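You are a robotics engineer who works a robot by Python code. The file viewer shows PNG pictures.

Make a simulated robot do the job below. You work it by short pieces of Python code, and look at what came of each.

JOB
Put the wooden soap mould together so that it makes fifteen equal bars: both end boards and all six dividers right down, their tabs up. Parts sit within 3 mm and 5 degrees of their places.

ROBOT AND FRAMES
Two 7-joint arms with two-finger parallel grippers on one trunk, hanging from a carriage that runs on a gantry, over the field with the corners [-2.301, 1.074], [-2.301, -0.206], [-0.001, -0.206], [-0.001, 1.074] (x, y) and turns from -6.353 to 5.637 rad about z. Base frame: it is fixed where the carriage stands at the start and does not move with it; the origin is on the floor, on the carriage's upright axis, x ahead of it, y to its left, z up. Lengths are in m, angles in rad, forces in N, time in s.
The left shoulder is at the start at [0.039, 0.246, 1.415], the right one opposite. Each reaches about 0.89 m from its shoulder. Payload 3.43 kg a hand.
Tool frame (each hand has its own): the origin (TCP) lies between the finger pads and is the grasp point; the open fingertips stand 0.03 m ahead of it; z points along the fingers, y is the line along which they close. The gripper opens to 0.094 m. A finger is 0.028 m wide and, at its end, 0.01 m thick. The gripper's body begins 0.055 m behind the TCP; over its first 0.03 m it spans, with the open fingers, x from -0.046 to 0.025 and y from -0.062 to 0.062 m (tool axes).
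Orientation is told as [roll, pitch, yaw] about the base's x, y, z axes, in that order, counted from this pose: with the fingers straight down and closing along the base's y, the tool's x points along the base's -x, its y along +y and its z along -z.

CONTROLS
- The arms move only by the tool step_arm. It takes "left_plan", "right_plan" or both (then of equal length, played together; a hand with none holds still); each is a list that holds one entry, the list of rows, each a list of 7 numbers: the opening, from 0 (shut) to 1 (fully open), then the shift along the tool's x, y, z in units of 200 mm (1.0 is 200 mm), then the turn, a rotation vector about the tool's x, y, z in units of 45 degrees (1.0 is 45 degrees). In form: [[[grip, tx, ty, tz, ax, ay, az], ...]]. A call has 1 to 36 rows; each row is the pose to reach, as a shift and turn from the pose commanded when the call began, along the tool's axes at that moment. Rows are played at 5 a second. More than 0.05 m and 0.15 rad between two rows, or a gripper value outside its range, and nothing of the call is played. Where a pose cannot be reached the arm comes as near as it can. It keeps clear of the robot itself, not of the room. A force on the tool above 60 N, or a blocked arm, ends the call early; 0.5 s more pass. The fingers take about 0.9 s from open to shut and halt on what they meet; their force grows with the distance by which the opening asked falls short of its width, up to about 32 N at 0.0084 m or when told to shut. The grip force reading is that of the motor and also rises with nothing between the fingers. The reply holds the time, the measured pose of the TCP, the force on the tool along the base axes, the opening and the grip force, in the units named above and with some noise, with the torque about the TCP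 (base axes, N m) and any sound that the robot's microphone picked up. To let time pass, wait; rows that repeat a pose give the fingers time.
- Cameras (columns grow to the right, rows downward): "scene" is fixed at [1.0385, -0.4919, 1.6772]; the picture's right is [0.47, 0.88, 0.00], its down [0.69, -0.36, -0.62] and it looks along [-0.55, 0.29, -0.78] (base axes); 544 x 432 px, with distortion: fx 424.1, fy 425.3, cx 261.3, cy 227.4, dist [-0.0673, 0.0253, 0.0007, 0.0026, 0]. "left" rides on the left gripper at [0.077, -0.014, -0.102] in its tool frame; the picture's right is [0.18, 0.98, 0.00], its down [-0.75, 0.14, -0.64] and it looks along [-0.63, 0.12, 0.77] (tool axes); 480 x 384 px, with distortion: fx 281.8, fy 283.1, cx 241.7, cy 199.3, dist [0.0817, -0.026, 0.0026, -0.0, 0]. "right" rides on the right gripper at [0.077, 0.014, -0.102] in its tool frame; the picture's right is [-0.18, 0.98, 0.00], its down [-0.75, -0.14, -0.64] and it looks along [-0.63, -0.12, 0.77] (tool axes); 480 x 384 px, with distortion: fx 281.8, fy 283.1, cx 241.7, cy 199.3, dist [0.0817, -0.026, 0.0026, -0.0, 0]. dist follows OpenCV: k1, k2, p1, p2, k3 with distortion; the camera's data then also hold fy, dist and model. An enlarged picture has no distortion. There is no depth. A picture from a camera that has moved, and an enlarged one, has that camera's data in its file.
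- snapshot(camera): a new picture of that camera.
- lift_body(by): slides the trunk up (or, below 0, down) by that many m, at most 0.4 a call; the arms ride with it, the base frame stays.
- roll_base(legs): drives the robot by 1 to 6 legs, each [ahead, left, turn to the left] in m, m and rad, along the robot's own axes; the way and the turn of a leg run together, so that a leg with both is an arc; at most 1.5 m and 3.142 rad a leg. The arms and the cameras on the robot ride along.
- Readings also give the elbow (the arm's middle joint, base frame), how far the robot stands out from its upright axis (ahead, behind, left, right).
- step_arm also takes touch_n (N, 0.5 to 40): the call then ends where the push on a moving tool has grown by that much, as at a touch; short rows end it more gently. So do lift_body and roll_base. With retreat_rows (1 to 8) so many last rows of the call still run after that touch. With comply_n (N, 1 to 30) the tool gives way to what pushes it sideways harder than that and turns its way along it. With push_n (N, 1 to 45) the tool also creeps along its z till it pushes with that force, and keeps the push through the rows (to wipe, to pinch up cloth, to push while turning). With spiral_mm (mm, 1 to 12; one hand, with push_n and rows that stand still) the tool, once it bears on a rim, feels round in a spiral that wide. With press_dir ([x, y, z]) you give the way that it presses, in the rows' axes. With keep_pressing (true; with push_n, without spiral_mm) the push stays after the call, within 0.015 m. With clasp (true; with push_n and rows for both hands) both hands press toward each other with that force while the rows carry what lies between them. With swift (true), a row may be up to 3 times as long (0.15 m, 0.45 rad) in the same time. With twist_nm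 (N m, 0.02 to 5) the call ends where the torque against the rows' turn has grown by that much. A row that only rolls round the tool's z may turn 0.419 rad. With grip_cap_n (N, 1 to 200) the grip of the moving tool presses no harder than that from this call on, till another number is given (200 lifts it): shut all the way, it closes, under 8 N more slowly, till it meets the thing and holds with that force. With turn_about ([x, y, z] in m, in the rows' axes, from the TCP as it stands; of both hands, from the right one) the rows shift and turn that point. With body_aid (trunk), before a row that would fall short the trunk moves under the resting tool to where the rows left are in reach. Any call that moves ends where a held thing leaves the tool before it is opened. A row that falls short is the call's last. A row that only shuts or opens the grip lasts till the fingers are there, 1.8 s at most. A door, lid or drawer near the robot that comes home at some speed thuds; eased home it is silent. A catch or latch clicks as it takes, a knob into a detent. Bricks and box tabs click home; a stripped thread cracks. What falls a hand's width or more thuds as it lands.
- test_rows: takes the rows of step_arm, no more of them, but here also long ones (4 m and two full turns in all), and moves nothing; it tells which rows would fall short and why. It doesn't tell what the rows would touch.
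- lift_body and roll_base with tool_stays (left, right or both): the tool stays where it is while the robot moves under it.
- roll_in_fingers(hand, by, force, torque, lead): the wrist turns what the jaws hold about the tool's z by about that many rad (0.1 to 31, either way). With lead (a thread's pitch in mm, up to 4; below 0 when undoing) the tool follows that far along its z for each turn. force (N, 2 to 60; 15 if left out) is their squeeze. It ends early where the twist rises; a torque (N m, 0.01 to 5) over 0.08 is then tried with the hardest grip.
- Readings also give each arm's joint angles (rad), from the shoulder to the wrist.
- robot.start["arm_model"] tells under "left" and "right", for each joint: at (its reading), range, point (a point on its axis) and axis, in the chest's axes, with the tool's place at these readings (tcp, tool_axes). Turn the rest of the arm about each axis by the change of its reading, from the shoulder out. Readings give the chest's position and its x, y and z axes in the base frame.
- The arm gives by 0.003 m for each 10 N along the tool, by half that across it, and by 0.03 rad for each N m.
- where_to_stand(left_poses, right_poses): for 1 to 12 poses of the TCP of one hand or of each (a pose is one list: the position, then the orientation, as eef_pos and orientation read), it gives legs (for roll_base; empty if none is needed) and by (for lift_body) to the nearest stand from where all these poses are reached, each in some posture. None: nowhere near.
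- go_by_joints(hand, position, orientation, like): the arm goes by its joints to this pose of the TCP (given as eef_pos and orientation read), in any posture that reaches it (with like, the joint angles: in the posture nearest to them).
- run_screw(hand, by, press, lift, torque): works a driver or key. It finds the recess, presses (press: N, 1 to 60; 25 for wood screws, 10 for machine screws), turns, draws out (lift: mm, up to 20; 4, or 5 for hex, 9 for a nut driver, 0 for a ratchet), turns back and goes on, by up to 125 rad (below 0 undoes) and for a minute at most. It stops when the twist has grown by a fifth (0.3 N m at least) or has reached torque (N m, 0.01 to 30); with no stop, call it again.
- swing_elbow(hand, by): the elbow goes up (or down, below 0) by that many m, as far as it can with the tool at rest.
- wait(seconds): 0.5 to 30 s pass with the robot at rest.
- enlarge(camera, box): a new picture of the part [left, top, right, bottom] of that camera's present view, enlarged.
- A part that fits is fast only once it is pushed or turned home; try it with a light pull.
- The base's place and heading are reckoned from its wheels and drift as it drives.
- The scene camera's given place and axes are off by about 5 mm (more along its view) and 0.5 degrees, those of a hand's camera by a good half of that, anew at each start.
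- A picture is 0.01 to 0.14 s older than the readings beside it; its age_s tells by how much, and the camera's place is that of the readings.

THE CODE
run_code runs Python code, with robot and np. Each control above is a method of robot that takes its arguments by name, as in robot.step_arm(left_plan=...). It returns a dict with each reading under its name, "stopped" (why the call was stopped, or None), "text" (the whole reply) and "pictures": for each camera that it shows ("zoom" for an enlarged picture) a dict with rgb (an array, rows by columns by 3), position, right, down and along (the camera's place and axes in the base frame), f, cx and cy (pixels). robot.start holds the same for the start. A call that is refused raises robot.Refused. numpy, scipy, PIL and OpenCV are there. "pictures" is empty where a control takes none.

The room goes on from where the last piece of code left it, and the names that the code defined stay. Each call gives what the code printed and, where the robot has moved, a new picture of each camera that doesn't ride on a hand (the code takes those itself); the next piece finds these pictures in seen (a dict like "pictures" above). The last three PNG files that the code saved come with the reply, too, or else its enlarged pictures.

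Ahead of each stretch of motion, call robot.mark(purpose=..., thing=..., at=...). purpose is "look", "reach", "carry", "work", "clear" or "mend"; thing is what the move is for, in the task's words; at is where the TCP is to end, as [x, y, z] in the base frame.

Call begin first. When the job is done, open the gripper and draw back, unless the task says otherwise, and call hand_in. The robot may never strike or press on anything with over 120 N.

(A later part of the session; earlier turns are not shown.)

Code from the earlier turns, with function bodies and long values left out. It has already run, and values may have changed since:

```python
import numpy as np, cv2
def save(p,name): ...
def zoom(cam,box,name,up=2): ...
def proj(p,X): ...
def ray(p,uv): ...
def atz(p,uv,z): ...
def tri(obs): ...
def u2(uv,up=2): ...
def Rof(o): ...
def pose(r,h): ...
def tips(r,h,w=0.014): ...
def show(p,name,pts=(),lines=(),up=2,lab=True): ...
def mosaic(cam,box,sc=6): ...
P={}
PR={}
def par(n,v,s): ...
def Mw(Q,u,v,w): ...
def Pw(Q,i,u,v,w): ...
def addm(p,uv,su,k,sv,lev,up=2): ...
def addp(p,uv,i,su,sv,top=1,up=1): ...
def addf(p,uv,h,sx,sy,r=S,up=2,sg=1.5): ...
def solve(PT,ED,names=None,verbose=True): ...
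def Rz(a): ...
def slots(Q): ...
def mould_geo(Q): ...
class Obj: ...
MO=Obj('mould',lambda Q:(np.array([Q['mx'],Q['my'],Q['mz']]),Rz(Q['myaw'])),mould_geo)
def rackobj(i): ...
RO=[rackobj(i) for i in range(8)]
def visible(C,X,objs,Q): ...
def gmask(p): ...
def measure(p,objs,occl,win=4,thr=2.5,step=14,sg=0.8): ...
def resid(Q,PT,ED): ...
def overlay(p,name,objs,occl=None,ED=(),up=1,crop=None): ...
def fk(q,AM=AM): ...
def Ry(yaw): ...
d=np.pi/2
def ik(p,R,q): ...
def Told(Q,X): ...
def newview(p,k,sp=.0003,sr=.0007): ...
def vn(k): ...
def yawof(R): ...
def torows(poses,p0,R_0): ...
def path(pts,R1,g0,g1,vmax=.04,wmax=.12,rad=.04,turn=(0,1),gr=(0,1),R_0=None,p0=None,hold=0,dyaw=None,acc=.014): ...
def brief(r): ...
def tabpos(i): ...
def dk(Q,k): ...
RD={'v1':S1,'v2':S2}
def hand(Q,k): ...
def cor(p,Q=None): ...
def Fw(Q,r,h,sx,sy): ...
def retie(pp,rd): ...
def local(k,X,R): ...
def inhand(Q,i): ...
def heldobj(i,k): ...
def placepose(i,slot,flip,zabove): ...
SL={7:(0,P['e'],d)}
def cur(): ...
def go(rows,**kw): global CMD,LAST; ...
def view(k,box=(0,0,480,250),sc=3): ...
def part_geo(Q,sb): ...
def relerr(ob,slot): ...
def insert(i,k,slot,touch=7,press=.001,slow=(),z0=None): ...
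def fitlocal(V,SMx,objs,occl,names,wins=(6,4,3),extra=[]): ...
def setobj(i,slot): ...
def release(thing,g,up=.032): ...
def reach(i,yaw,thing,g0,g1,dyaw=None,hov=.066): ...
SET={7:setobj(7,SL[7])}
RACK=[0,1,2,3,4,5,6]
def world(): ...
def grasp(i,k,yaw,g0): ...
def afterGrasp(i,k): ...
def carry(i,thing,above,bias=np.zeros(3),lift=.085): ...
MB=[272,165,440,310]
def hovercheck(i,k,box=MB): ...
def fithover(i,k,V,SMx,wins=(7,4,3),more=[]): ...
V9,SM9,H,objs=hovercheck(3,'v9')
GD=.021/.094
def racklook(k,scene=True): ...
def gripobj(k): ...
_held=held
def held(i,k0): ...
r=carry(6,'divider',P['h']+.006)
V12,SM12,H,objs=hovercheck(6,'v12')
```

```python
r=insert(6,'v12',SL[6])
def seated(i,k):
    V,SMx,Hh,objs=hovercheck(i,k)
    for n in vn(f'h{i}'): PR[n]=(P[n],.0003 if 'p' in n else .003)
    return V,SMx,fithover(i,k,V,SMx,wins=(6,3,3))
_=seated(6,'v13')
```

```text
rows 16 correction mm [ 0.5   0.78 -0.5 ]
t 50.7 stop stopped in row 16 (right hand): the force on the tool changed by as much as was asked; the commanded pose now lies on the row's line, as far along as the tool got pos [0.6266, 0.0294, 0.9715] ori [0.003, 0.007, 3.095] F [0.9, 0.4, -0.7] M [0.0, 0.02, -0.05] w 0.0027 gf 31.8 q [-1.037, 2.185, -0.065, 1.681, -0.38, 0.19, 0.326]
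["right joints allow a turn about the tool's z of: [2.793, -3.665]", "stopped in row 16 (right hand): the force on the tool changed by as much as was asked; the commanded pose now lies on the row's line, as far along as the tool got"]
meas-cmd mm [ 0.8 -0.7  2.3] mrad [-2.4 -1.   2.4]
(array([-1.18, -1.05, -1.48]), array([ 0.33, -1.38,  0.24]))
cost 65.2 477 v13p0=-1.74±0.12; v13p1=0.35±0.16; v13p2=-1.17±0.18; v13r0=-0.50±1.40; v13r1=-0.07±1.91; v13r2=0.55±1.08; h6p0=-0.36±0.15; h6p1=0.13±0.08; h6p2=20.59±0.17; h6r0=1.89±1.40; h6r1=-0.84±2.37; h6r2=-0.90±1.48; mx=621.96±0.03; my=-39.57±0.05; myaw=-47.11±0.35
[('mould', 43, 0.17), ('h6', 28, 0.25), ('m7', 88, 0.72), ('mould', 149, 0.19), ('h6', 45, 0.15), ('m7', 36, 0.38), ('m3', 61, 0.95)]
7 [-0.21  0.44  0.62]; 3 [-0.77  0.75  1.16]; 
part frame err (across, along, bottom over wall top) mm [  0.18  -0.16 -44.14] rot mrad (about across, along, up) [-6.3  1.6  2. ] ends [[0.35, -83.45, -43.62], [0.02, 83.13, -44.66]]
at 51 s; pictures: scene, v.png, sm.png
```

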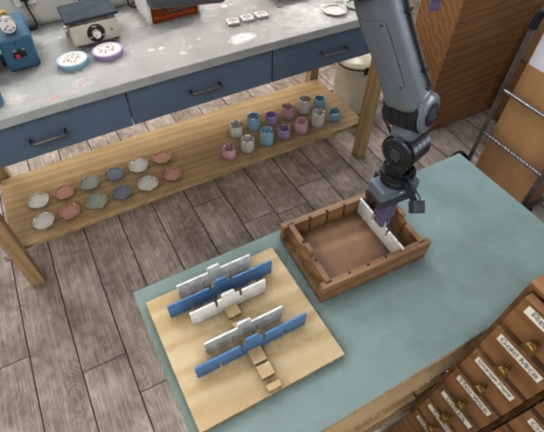

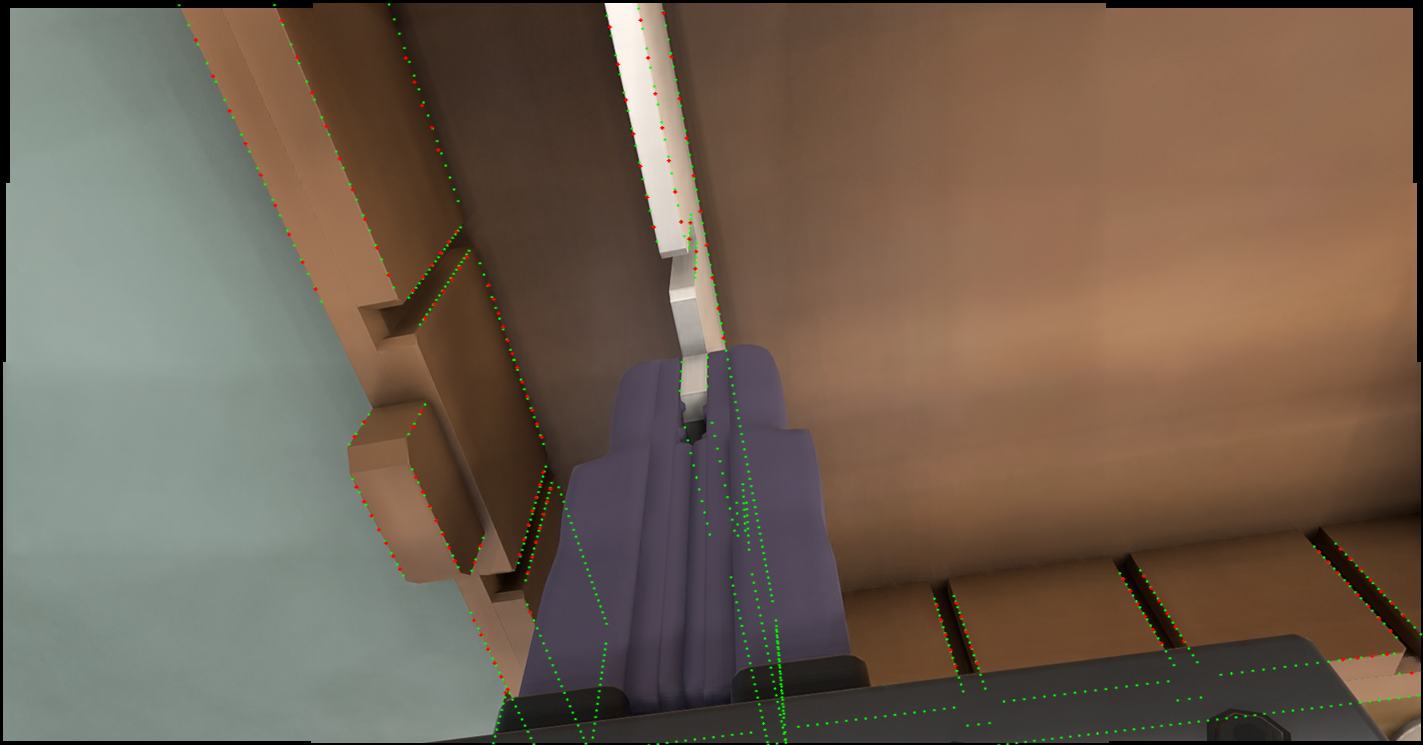

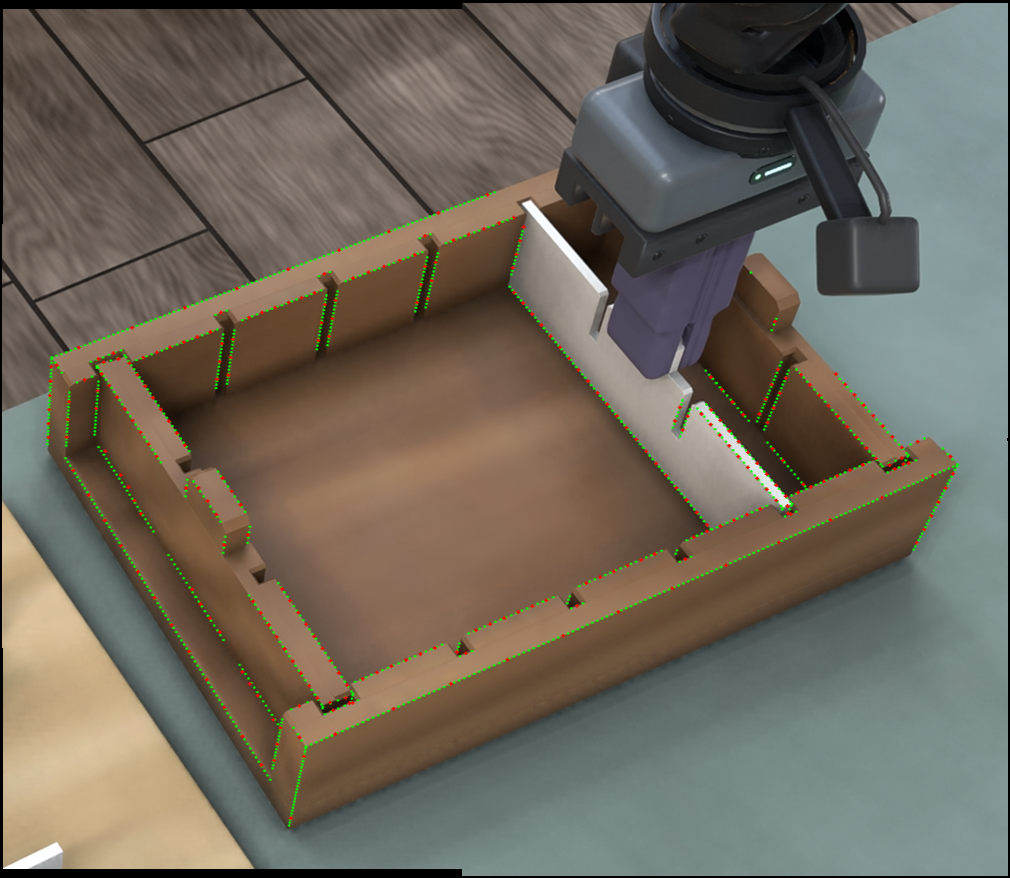

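```python
release('divider',GD)
SET[6]=setobj(6,SL[6])
reach(2,d,'divider',GD,GD)
V14,SM14=racklook('v14')
```

```text
t 52.4 stop None pos [0.6248, 0.029, 1.0027] ori [0.003, 0.007, 3.095] F [-0.3, 0.4, -0.2] M [0.0, -0.03, 0.02] w 0.0209 gf 0.1 q [-0.895, 2.185, -0.133, 1.742, -0.431, 0.208, 0.316]
["right joints allow a turn about the tool's z of: [2.967, -3.491]"]
meas-cmd mm [-1.8 -0.4 -0.8] mrad [0. 0. 0.]
17 every row is in reach
t 56.0 stop None pos [0.6289, -0.3554, 1.0042] ori [0.003, 0.0, 1.572] F [-0.6, -0.3, -0.3] M [0.04, 0.02, -0.03] w 0.0209 gf 0.1 q [-0.063, 2.019, -1.681, 1.812, 0.164, 0.213, 1.251]
["right joints allow a turn about the tool's z of: [1.92, -4.538]"]
meas-cmd mm [-2.8  0.3  0. ] mrad [-0.  3.  0.]
(array([-2.  , -2.78, -1.14]), array([ 0.87, -1.63, -2.59]))
cost 52.0 n 365
v14p0=0.36±0.04; v14p1=0.15±0.08; v14p2=-0.97±0.04; v14r0=-0.30±0.77; v14r1=0.67±0.46; v14r2=-1.63±0.30
mould [ 0.6219 -0.0396 -0.0471]
7 [-0.05  0.5   0.2 ] [2.4 0.6 1. ]
3 [-0.93  0.84  1.26] [-0.4 16.6 -2.2]
6 [0.19 0.05 0.58] [ 2.7 -1.   3.1]
at 56 s; pictures: scene, v.png, sm.png
```

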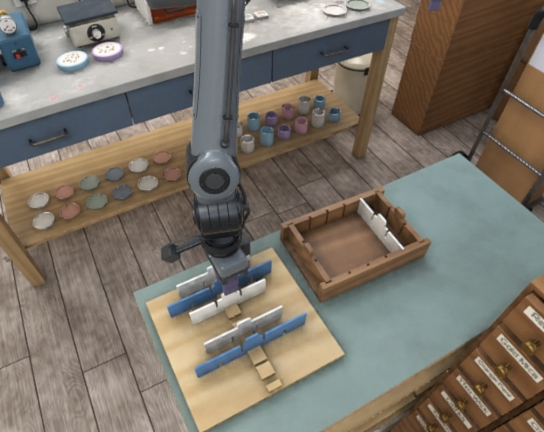

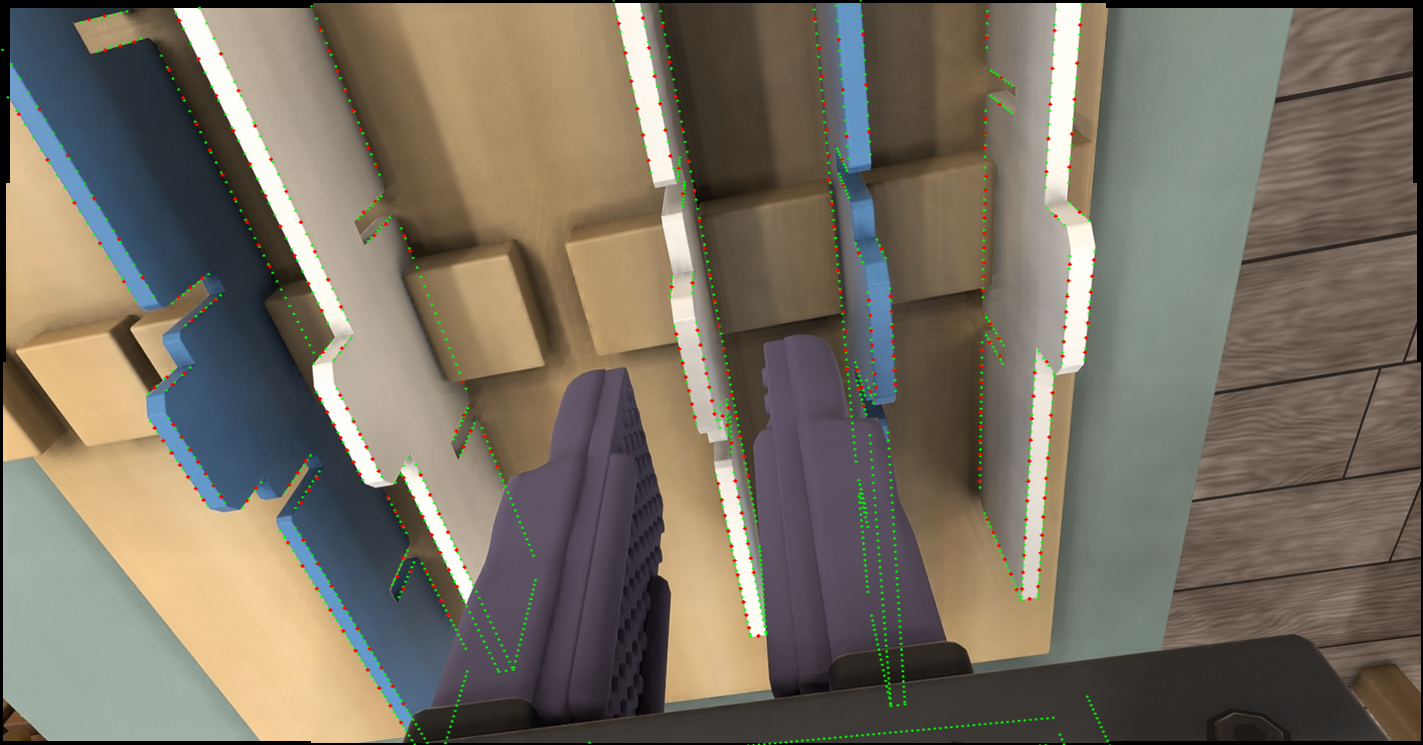

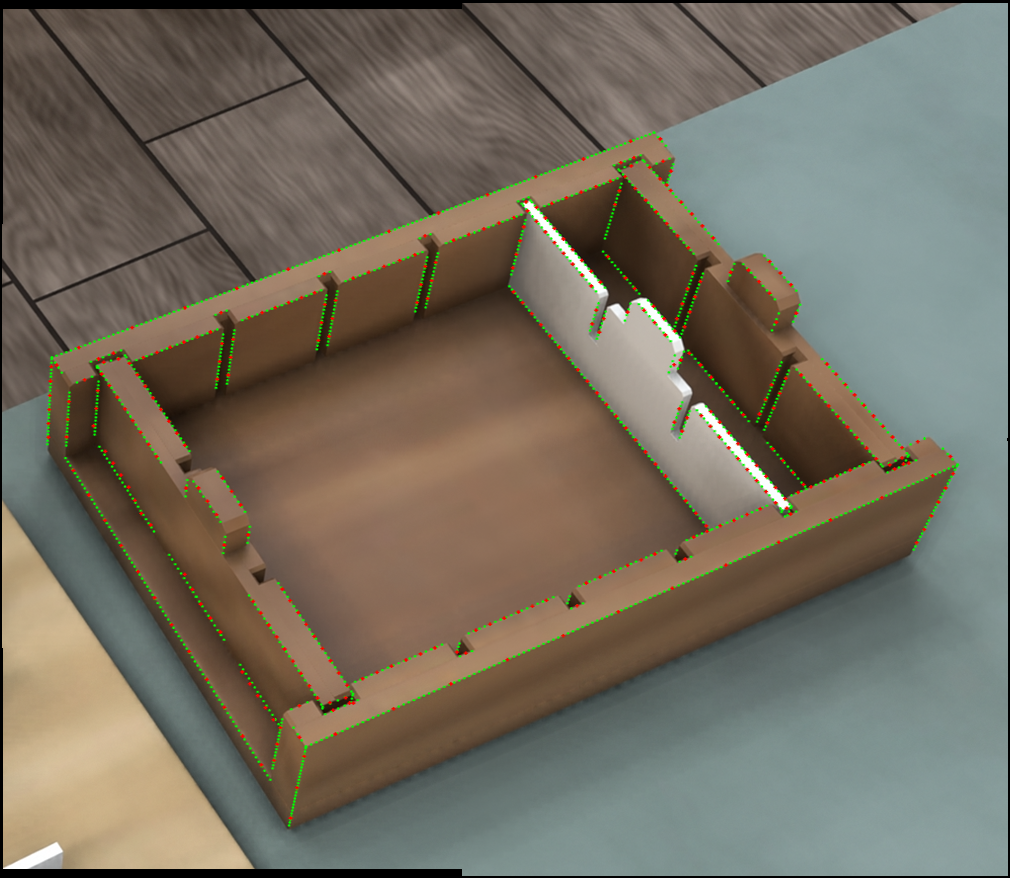

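```python
r=grasp(2,'v14',d,GD)
assert .001<r['right_gripper_width']<.0048
V15,_=afterGrasp(2,'v15')
SL[2]=(-.0004,-1.5*P['s'],d)
r=carry(2,'divider',P['h']+.006,bias=np.array([0,.0008,0]))
V16,SM16,H,objs=hovercheck(2,'v16')
E=fithover(2,'v16',V16,SM16)
```

```text
shift [  1.1  -0.3 -37. ]
t 58.2 stop None pos [0.6322, -0.3558, 0.9681] ori [-0.003, -0.001, 1.573] F [1.2, 0.6, -0.6] M [0.02, -0.05, 0.02] w 0.0031 gf 32.3 q [-0.054, 1.915, -1.679, 1.737, 0.157, 0.178, 1.257]
["right joints allow a turn about the tool's z of: [1.92, -4.538]"]
meas-cmd mm [-0.6  0.2  0.9] mrad [ 0.7 -0.8 -0.2]
(array([-3.96, -1.37, -2.68]), array([-0.94,  2.57, -3.15]))
cost 112.3 n 181
v15p0=-1.20±0.04; v15p1=0.60±0.08; v15p2=-0.66±0.09; v15r0=-5.97±1.31; v15r1=-3.24±0.67; v15r2=2.39±0.51
in hand from rack [ 0.41 -0.59 21.25] [-5.6 -5.   3.8]
cost 18.2 n 33
h2p0=0.35±0.22; h2p1=-0.37±0.12; h2p2=21.29±0.46; h2r0=8.92±1.79; h2r1=-6.16±3.96; h2r2=3.47±2.20
20 every row is in reach
t 62.4 stop None pos [0.6156, -0.1078, 1.0205] ori [0.009, 0.004, 3.094] F [-0.3, -0.2, -0.8] M [-0.01, -0.01, -0.01] w 0.0028 gf 32.4 q [-0.571, 2.213, -0.728, 1.977, -0.154, 0.126, 0.19]
["right joints allow a turn about the tool's z of: [2.967, -3.316]"]
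meas-cmd mm [-2.2 -0.1 -0.7] mrad [ 0.   2.1 -4. ]
(array([ 0.9 , -1.07, -1.03]), array([1.65, 1.29, 0.24]))
cost 90.3 743 v16p0=0.46±0.11; v16p1=0.43±0.11; v16p2=-0.76±0.08; v16r0=-0.33±0.60; v16r1=2.03±0.96; v16r2=1.98±0.35; h2p0=0.09±0.16; h2p1=-0.04±0.08; h2p2=20.36±0.25; h2r0=5.99±1.35; h2r1=-2.77±2.82; h2r2=-0.38±1.45; mx=621.97±0.03; my=-39.54±0.05; myaw=-47.16±0.30
[('mould', 82, 0.18), ('h2', 28, 0.29), ('m7', 47, 0.51), ('m3', 83, 0.88), ('m6', 81, 0.47), ('r0', 13, 0.82), ('r1', 29, 0.22), ('mould', 118, 0.2), ('h2', 55, 0.33), ('m7', 72, 0.38), ('m3', 58, 0.7), ('m6', 44, 0.4)]
7 [-0.11  0.48  0.26]; 3 [-0.23 -0.02  0.44]; 6 [0.38 0.22 0.35]; 
part frame err (across, along, bottom over wall top) mm [0.55 2.22 5.5 ] rot mrad (about across, along, up) [0.8 3.4 1.9] ends [[0.71, -81.07, 5.43], [0.39, 85.51, 5.56]]
at 62 s; pictures: scene, g.png, v.png, sm.png
```

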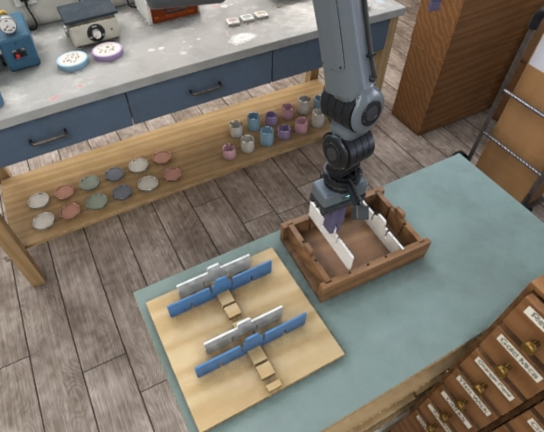

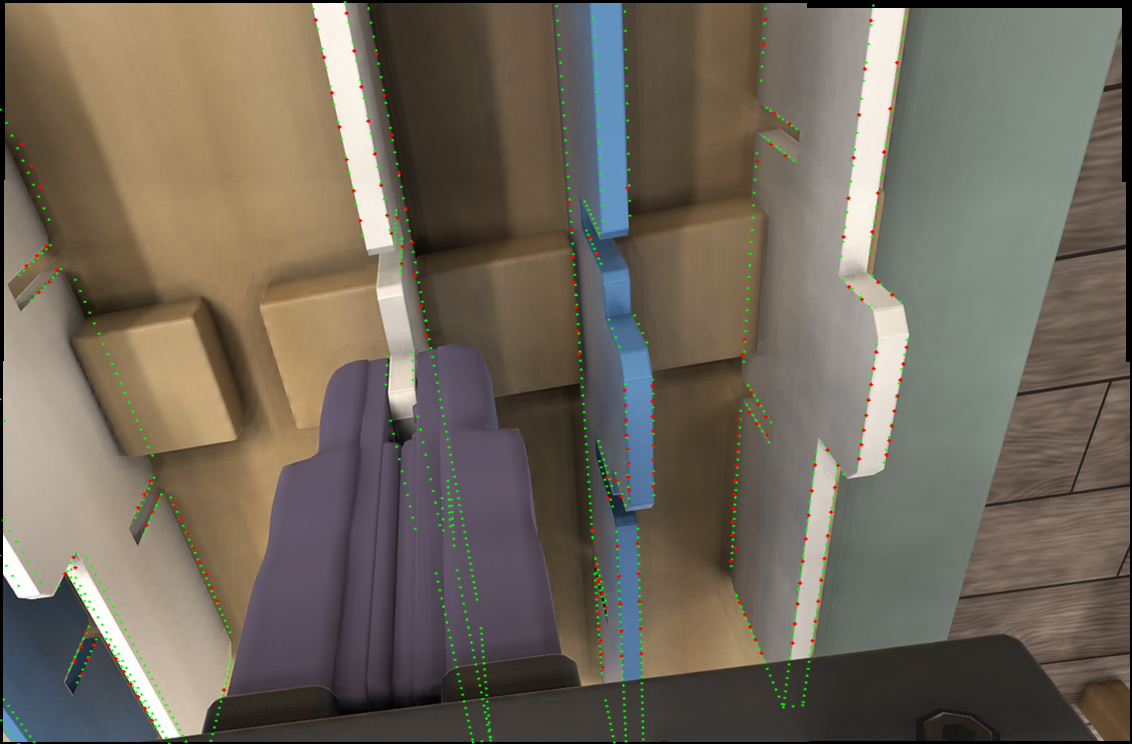

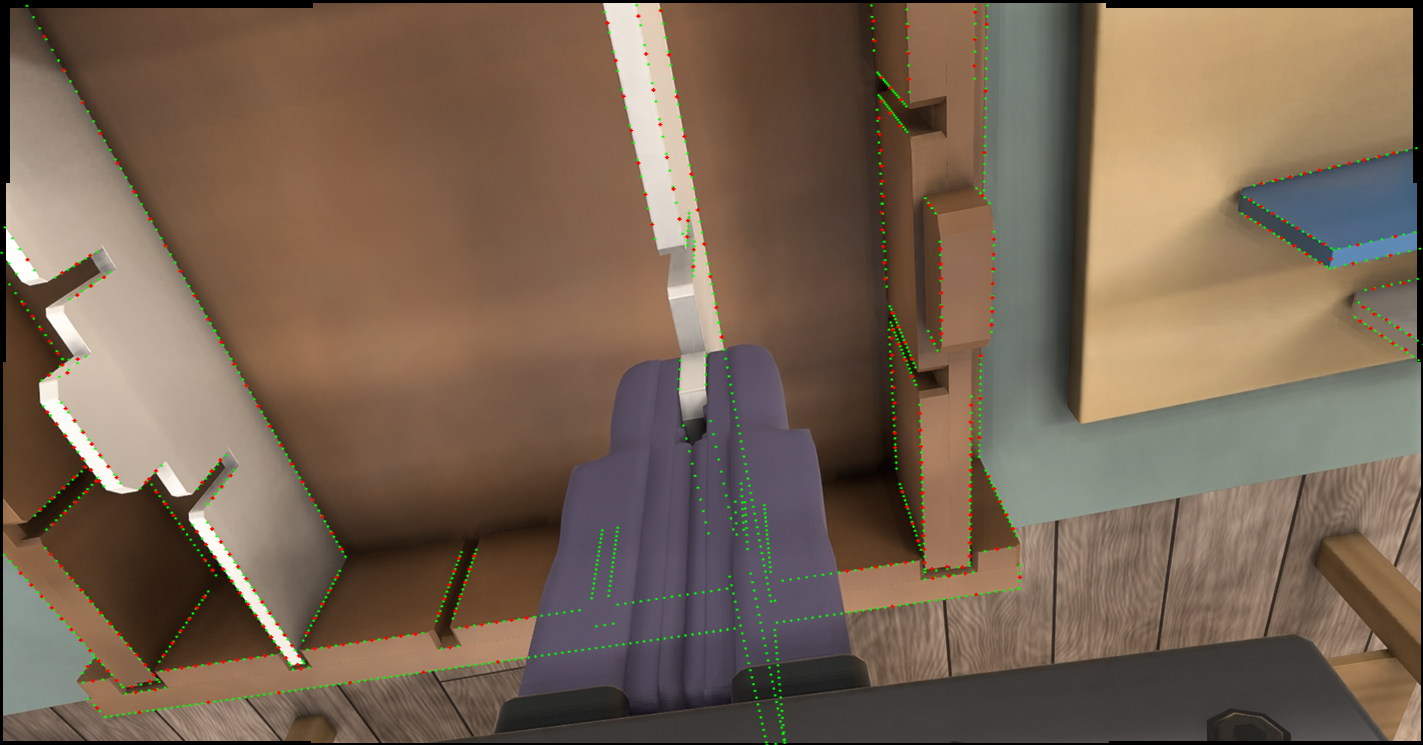

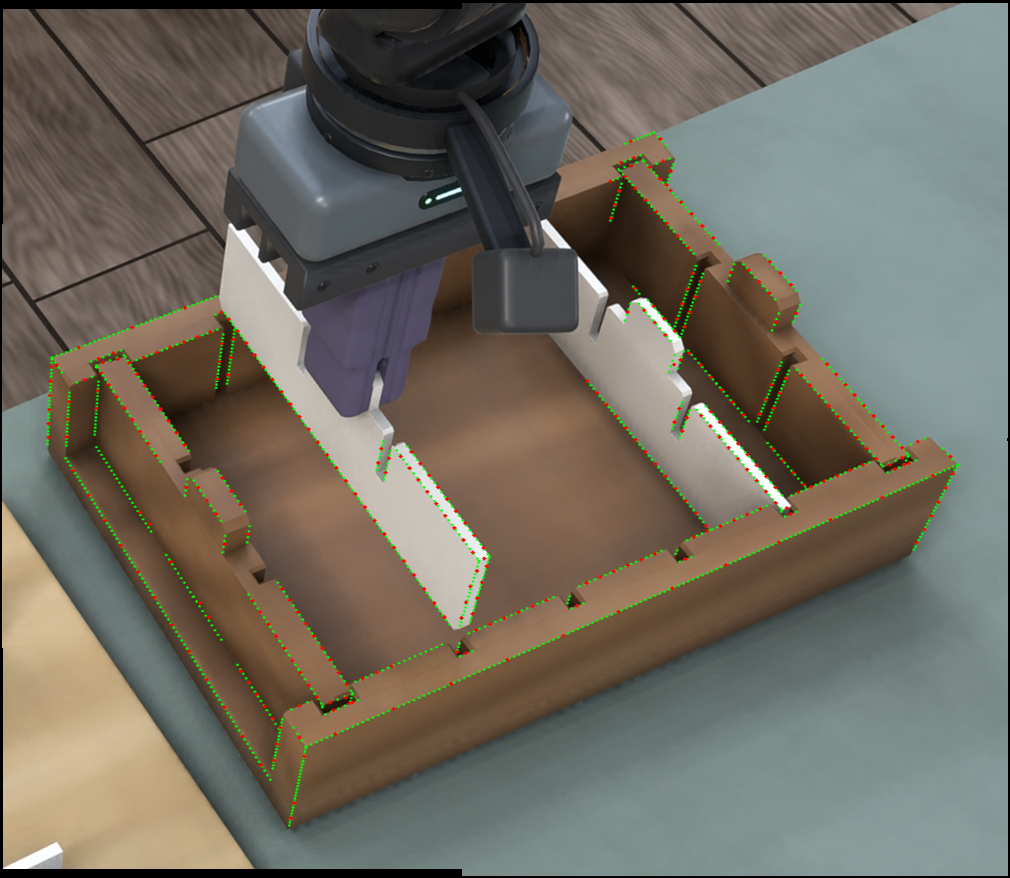

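```python
SL[2]=(-.0005,-1.5*P['s'],d)
r=insert(2,'v16',SL[2])
_=seated(2,'v17')
```

```text
rows 16 correction mm [ 2.02 -0.9  -0.5 ]
t 65.8 stop None pos [0.6185, -0.1086, 0.97] ori [0.007, 0.002, 3.094] F [0.6, 0.5, 1.4] M [0.05, 0.03, -0.04] w 0.0028 gf 31.7 q [-0.726, 2.08, -0.581, 1.874, -0.192, 0.077, 0.154]
["right joints allow a turn about the tool's z of: [2.967, -3.491]"]
meas-cmd mm [-1.3  0.1  0.6] mrad [-1.3  5.  -2. ]
(array([-1.2 , -0.96, -0.55]), array([ 0.3 , -0.9 , -1.03]))
cost 63.7 541 v17p0=-0.56±0.11; v17p1=0.43±0.11; v17p2=-1.03±0.17; v17r0=-1.16±1.04; v17r1=2.38±1.77; v17r2=1.61±0.57; h2p0=0.15±0.19; h2p1=-0.04±0.10; h2p2=20.32±0.24; h2r0=6.18±2.55; h2r1=-1.74±2.64; h2r2=-0.17±1.68; mx=621.97±0.04; my=-39.54±0.05; myaw=-47.23±0.34
[('mould', 25, 0.24), ('h2', 18, 0.69), ('m3', 99, 0.8), ('m6', 38, 0.26), ('r1', 11, 0.38), ('mould', 107, 0.22), ('h2', 28, 0.16), ('m7', 73, 0.38), ('m3', 59, 0.61), ('m6', 50, 0.18)]
7 [-0.09  0.52  0.2 ]; 3 [-0.39 -0.17  0.4 ]; 6 [ 0.21 -0.04  0.66]; 
part frame err (across, along, bottom over wall top) mm [ -0.07   0.25 -45.24] rot mrad (about across, along, up) [2.1 2.1 1.4] ends [[0.05, -83.05, -45.41], [-0.18, 83.54, -45.06]]
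at 66 s; pictures: scene, v.png, sm.png
```

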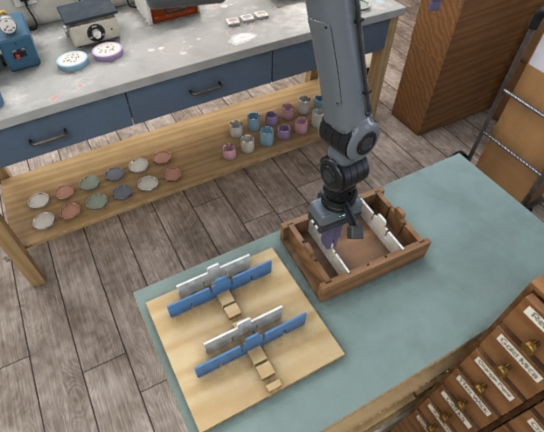

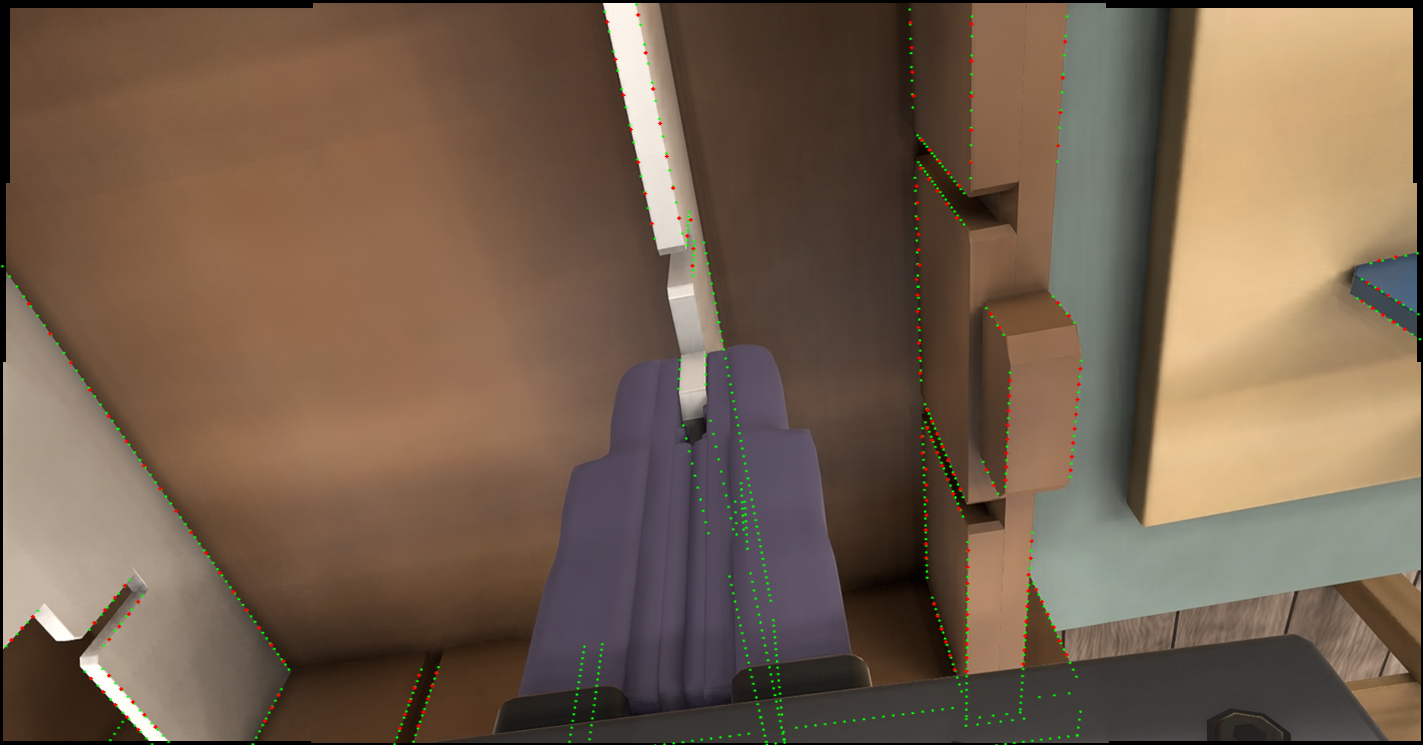

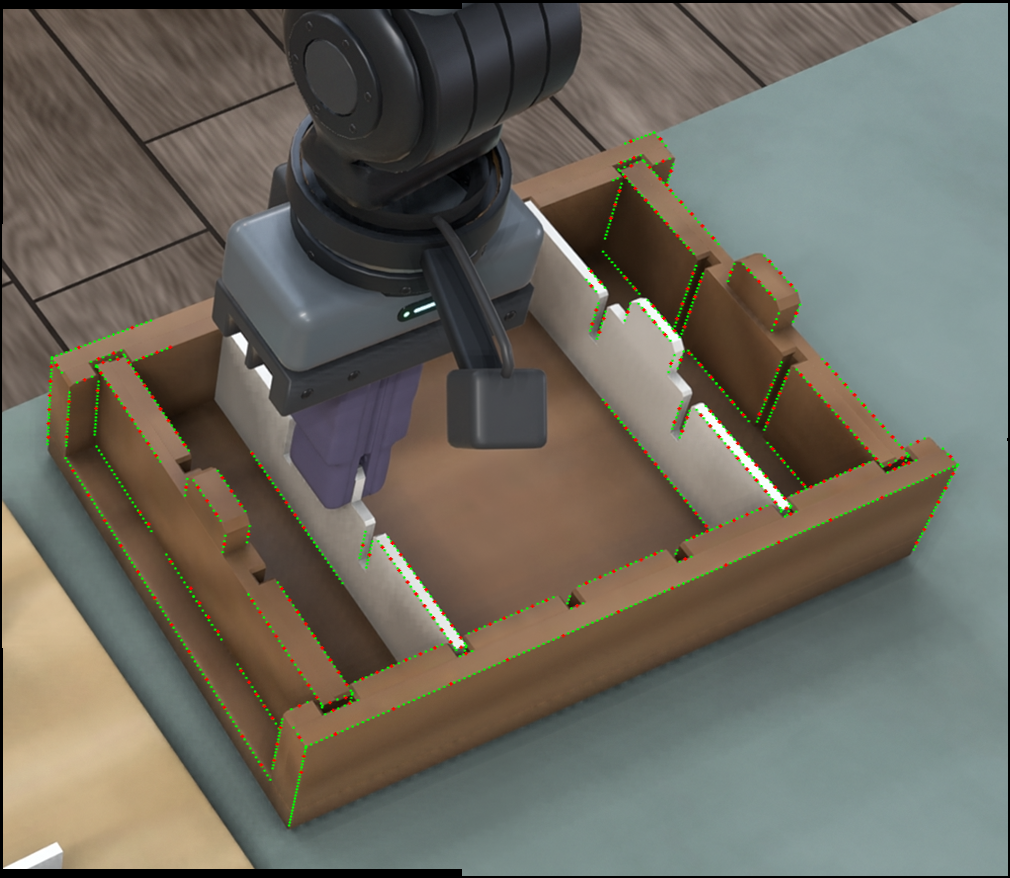

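```python
release('divider',GD)
SET[2]=setobj(2,SL[2])
reach(1,d,'long divider',GD,GD)
V18,SM18=racklook('v18')
```

```text
t 67.4 stop None pos [0.6186, -0.1095, 1.0015] ori [0.007, 0.004, 3.094] F [-0.5, 0.0, -0.8] M [0.02, 0.03, -0.03] w 0.021 gf 0.1 q [-0.614, 2.159, -0.684, 1.939, -0.171, 0.108, 0.173]
["right joints allow a turn about the tool's z of: [2.967, -3.491]"]
meas-cmd mm [-1.2 -0.8  0.1] mrad [-1.4  3.  -2. ]
16 every row is in reach
t 70.9 stop None pos [0.5952, -0.3561, 1.0038] ori [0.004, 0.001, 1.566] F [-0.3, -0.3, 0.6] M [0.0, 0.0, 0.02] w 0.021 gf 0.1 q [-0.176, 2.026, -1.658, 1.911, 0.257, 0.124, 1.258]
["right joints allow a turn about the tool's z of: [1.92, -4.538]"]
meas-cmd mm [-1.5 -0.4 -0.4] mrad [-1.  4. -6.]
(array([-2.54, -0.77, -2.53]), array([ 1.53,  1.52, -0.75]))
cost 38.7 n 277
v18p0=-0.74±0.05; v18p1=1.11±0.12; v18p2=-0.77±0.08; v18r0=2.16±0.89; v18r1=3.23±0.63; v18r2=2.06±0.46
mould [ 0.622  -0.0396 -0.0471]
7 [-0.03  0.5   0.19] [2.3 0.5 1. ]
3 [-0.51  0.79  1.18] [-1.1  6.9 -0.5]
6 [ 0.08 -0.07  0.78] [ 1.2 -1.4  2. ]
2 [-0.46 -0.26  1.01] [ 1.8 -1.7  0.7]
at 71 s; pictures: scene, v.png, sm.png
```

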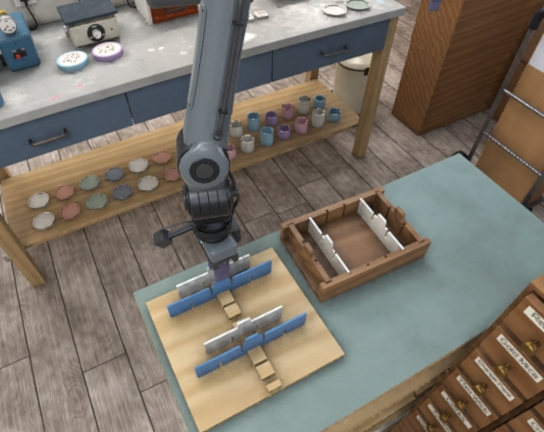

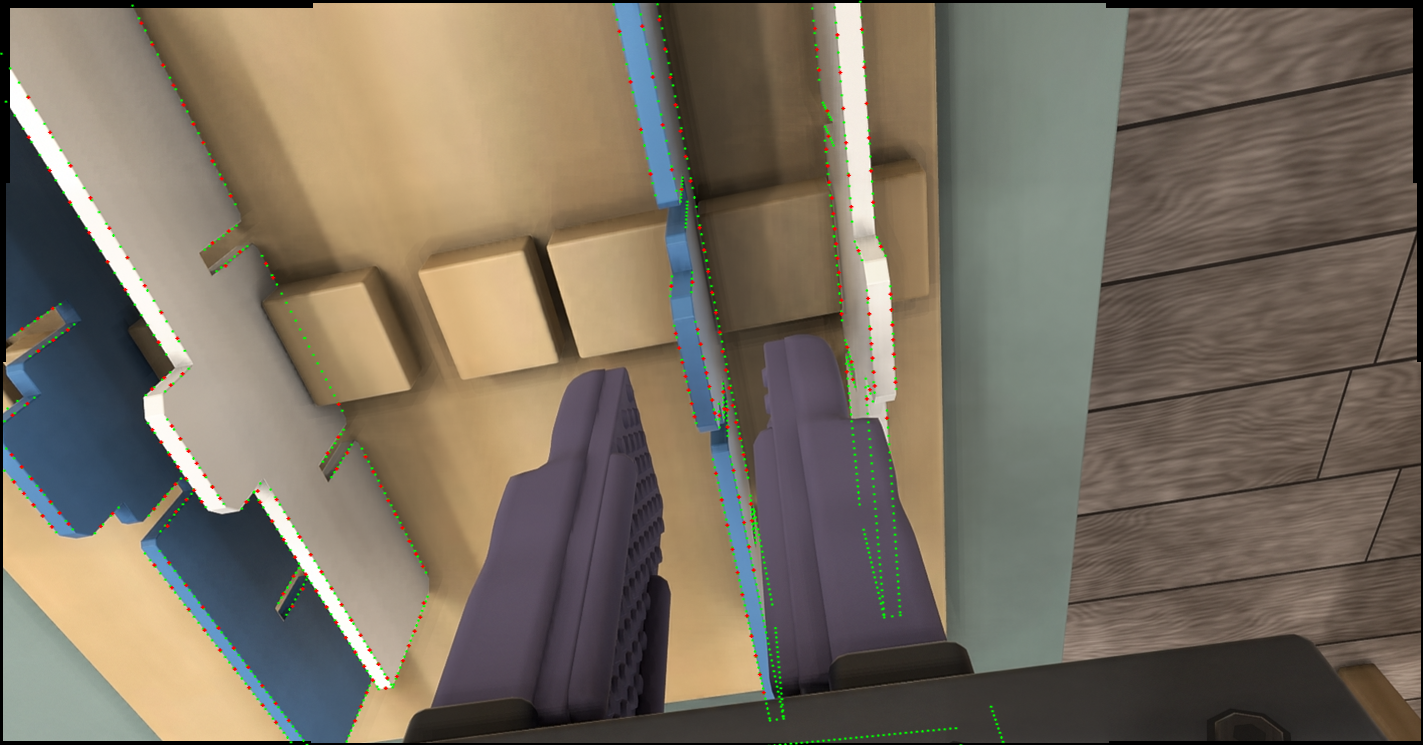

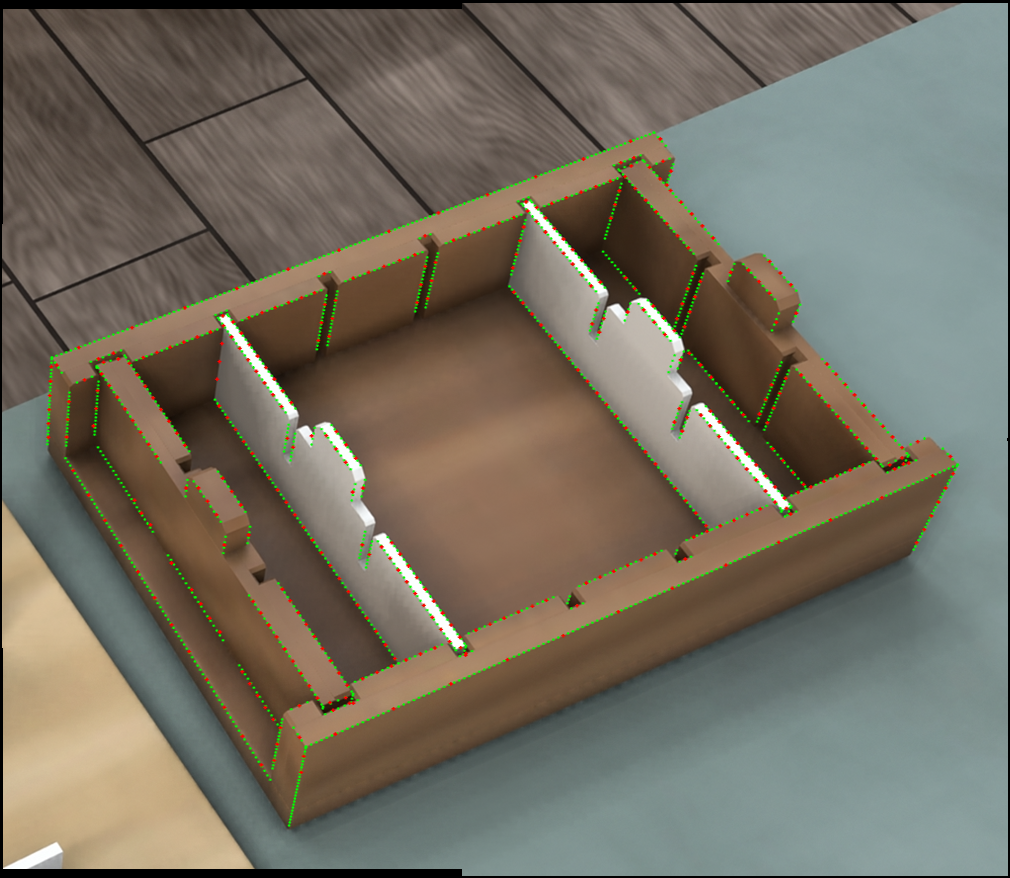

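```python
r=grasp(1,'v18',d,GD)
assert .001<r['right_gripper_width']<.0048
V19,_=afterGrasp(1,'v19')
SL[1]=(-P['nw']-.0006,0.,0.)
r=carry(1,'long divider',P['h']+.006,bias=np.array([.001,0,0]))
V20,SM20,H,objs=hovercheck(1,'v20')
E=fithover(1,'v20',V20,SM20)
```

```text
shift [  1.5  -0.9 -37. ]
t 73.2 stop None pos [0.5958, -0.3567, 0.9661] ori [-0.004, 0.003, 1.57] F [0.8, -0.1, 0.3] M [0.01, 0.01, 0.02] w 0.0033 gf 31.7 q [-0.168, 1.922, -1.642, 1.84, 0.232, 0.08, 1.26]
["right joints allow a turn about the tool's z of: [1.92, -4.363]"]
meas-cmd mm [-2.5 -0.1 -1.1] mrad [-1.3  1.2 -3.1]
(array([-1.13,  0.28,  0.62]), array([-0.24, -0.29, -1.99]))
cost 29.1 n 112
v19p0=0.05±0.06; v19p1=1.28±0.15; v19p2=-0.41±0.20; v19r0=-2.95±2.42; v19r1=-1.51±0.94; v19r2=0.45±0.60
in hand from rack [ 0.13 -0.79 19.47] [-6.8 -5.9 -1.7]
cost 12.0 n 30
h1p0=-0.09±0.22; h1p1=-0.10±0.11; h1p2=19.27±0.46; h1r0=5.56±1.62; h1r1=-6.96±3.97; h1r2=2.61±2.20
15 every row is in reach
t 76.5 stop None pos [0.5935, -0.0389, 1.0193] ori [0.006, 0.004, 1.525] F [0.2, 0.7, -0.7] M [0.01, 0.0, 0.0] w 0.0028 gf 32.0 q [-0.56, 2.089, -0.426, 1.963, -0.471, 0.093, 1.796]
["right joints allow a turn about the tool's z of: [1.396, -5.061]"]
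meas-cmd mm [-1.9 -0.7  0.1] mrad [ 3.   0.3 -1.4]
(array([-1.6 , -0.88, -0.99]), array([ 0.49, -2.07,  0.06]))
cost 72.8 732 v20p0=-0.00±0.14; v20p1=0.45±0.11; v20p2=-0.61±0.10; v20r0=-0.12±0.78; v20r1=-1.26±1.29; v20r2=0.28±0.52; h1p0=0.09±0.11; h1p1=0.07±0.06; h1p2=19.83±0.13; h1r0=0.75±1.35; h1r1=-4.38±1.66; h1r2=-0.13±0.91; mx=621.97±0.03; my=-39.58±0.05; myaw=-47.22±0.36
[('mould', 149, 0.33), ('h1', 24, 0.26), ('m7', 17, 0.23), ('m6', 52, 0.2), ('m2', 20, 0.17), ('mould', 121, 0.21), ('h1', 81, 0.25), ('m7', 55, 0.49), ('m3', 63, 0.96), ('m6', 54, 0.18), ('m2', 57, 0.24)]
7 [-0.06  0.59  0.18]; 3 [-1.42  0.78  1.16]; 6 [ 0.17 -0.02  0.61]; 2 [-0.29 -0.11  0.62]; 
part frame err (across, along, bottom over wall top) mm [-1.26 -0.37  4.95] rot mrad (about across, along, up) [0.3 4.  1.8] ends [[-1.05, -117.57, 4.92], [-1.47, 116.83, 4.99]]
at 76 s; pictures: scene, g.png, v.png, sm.png
```

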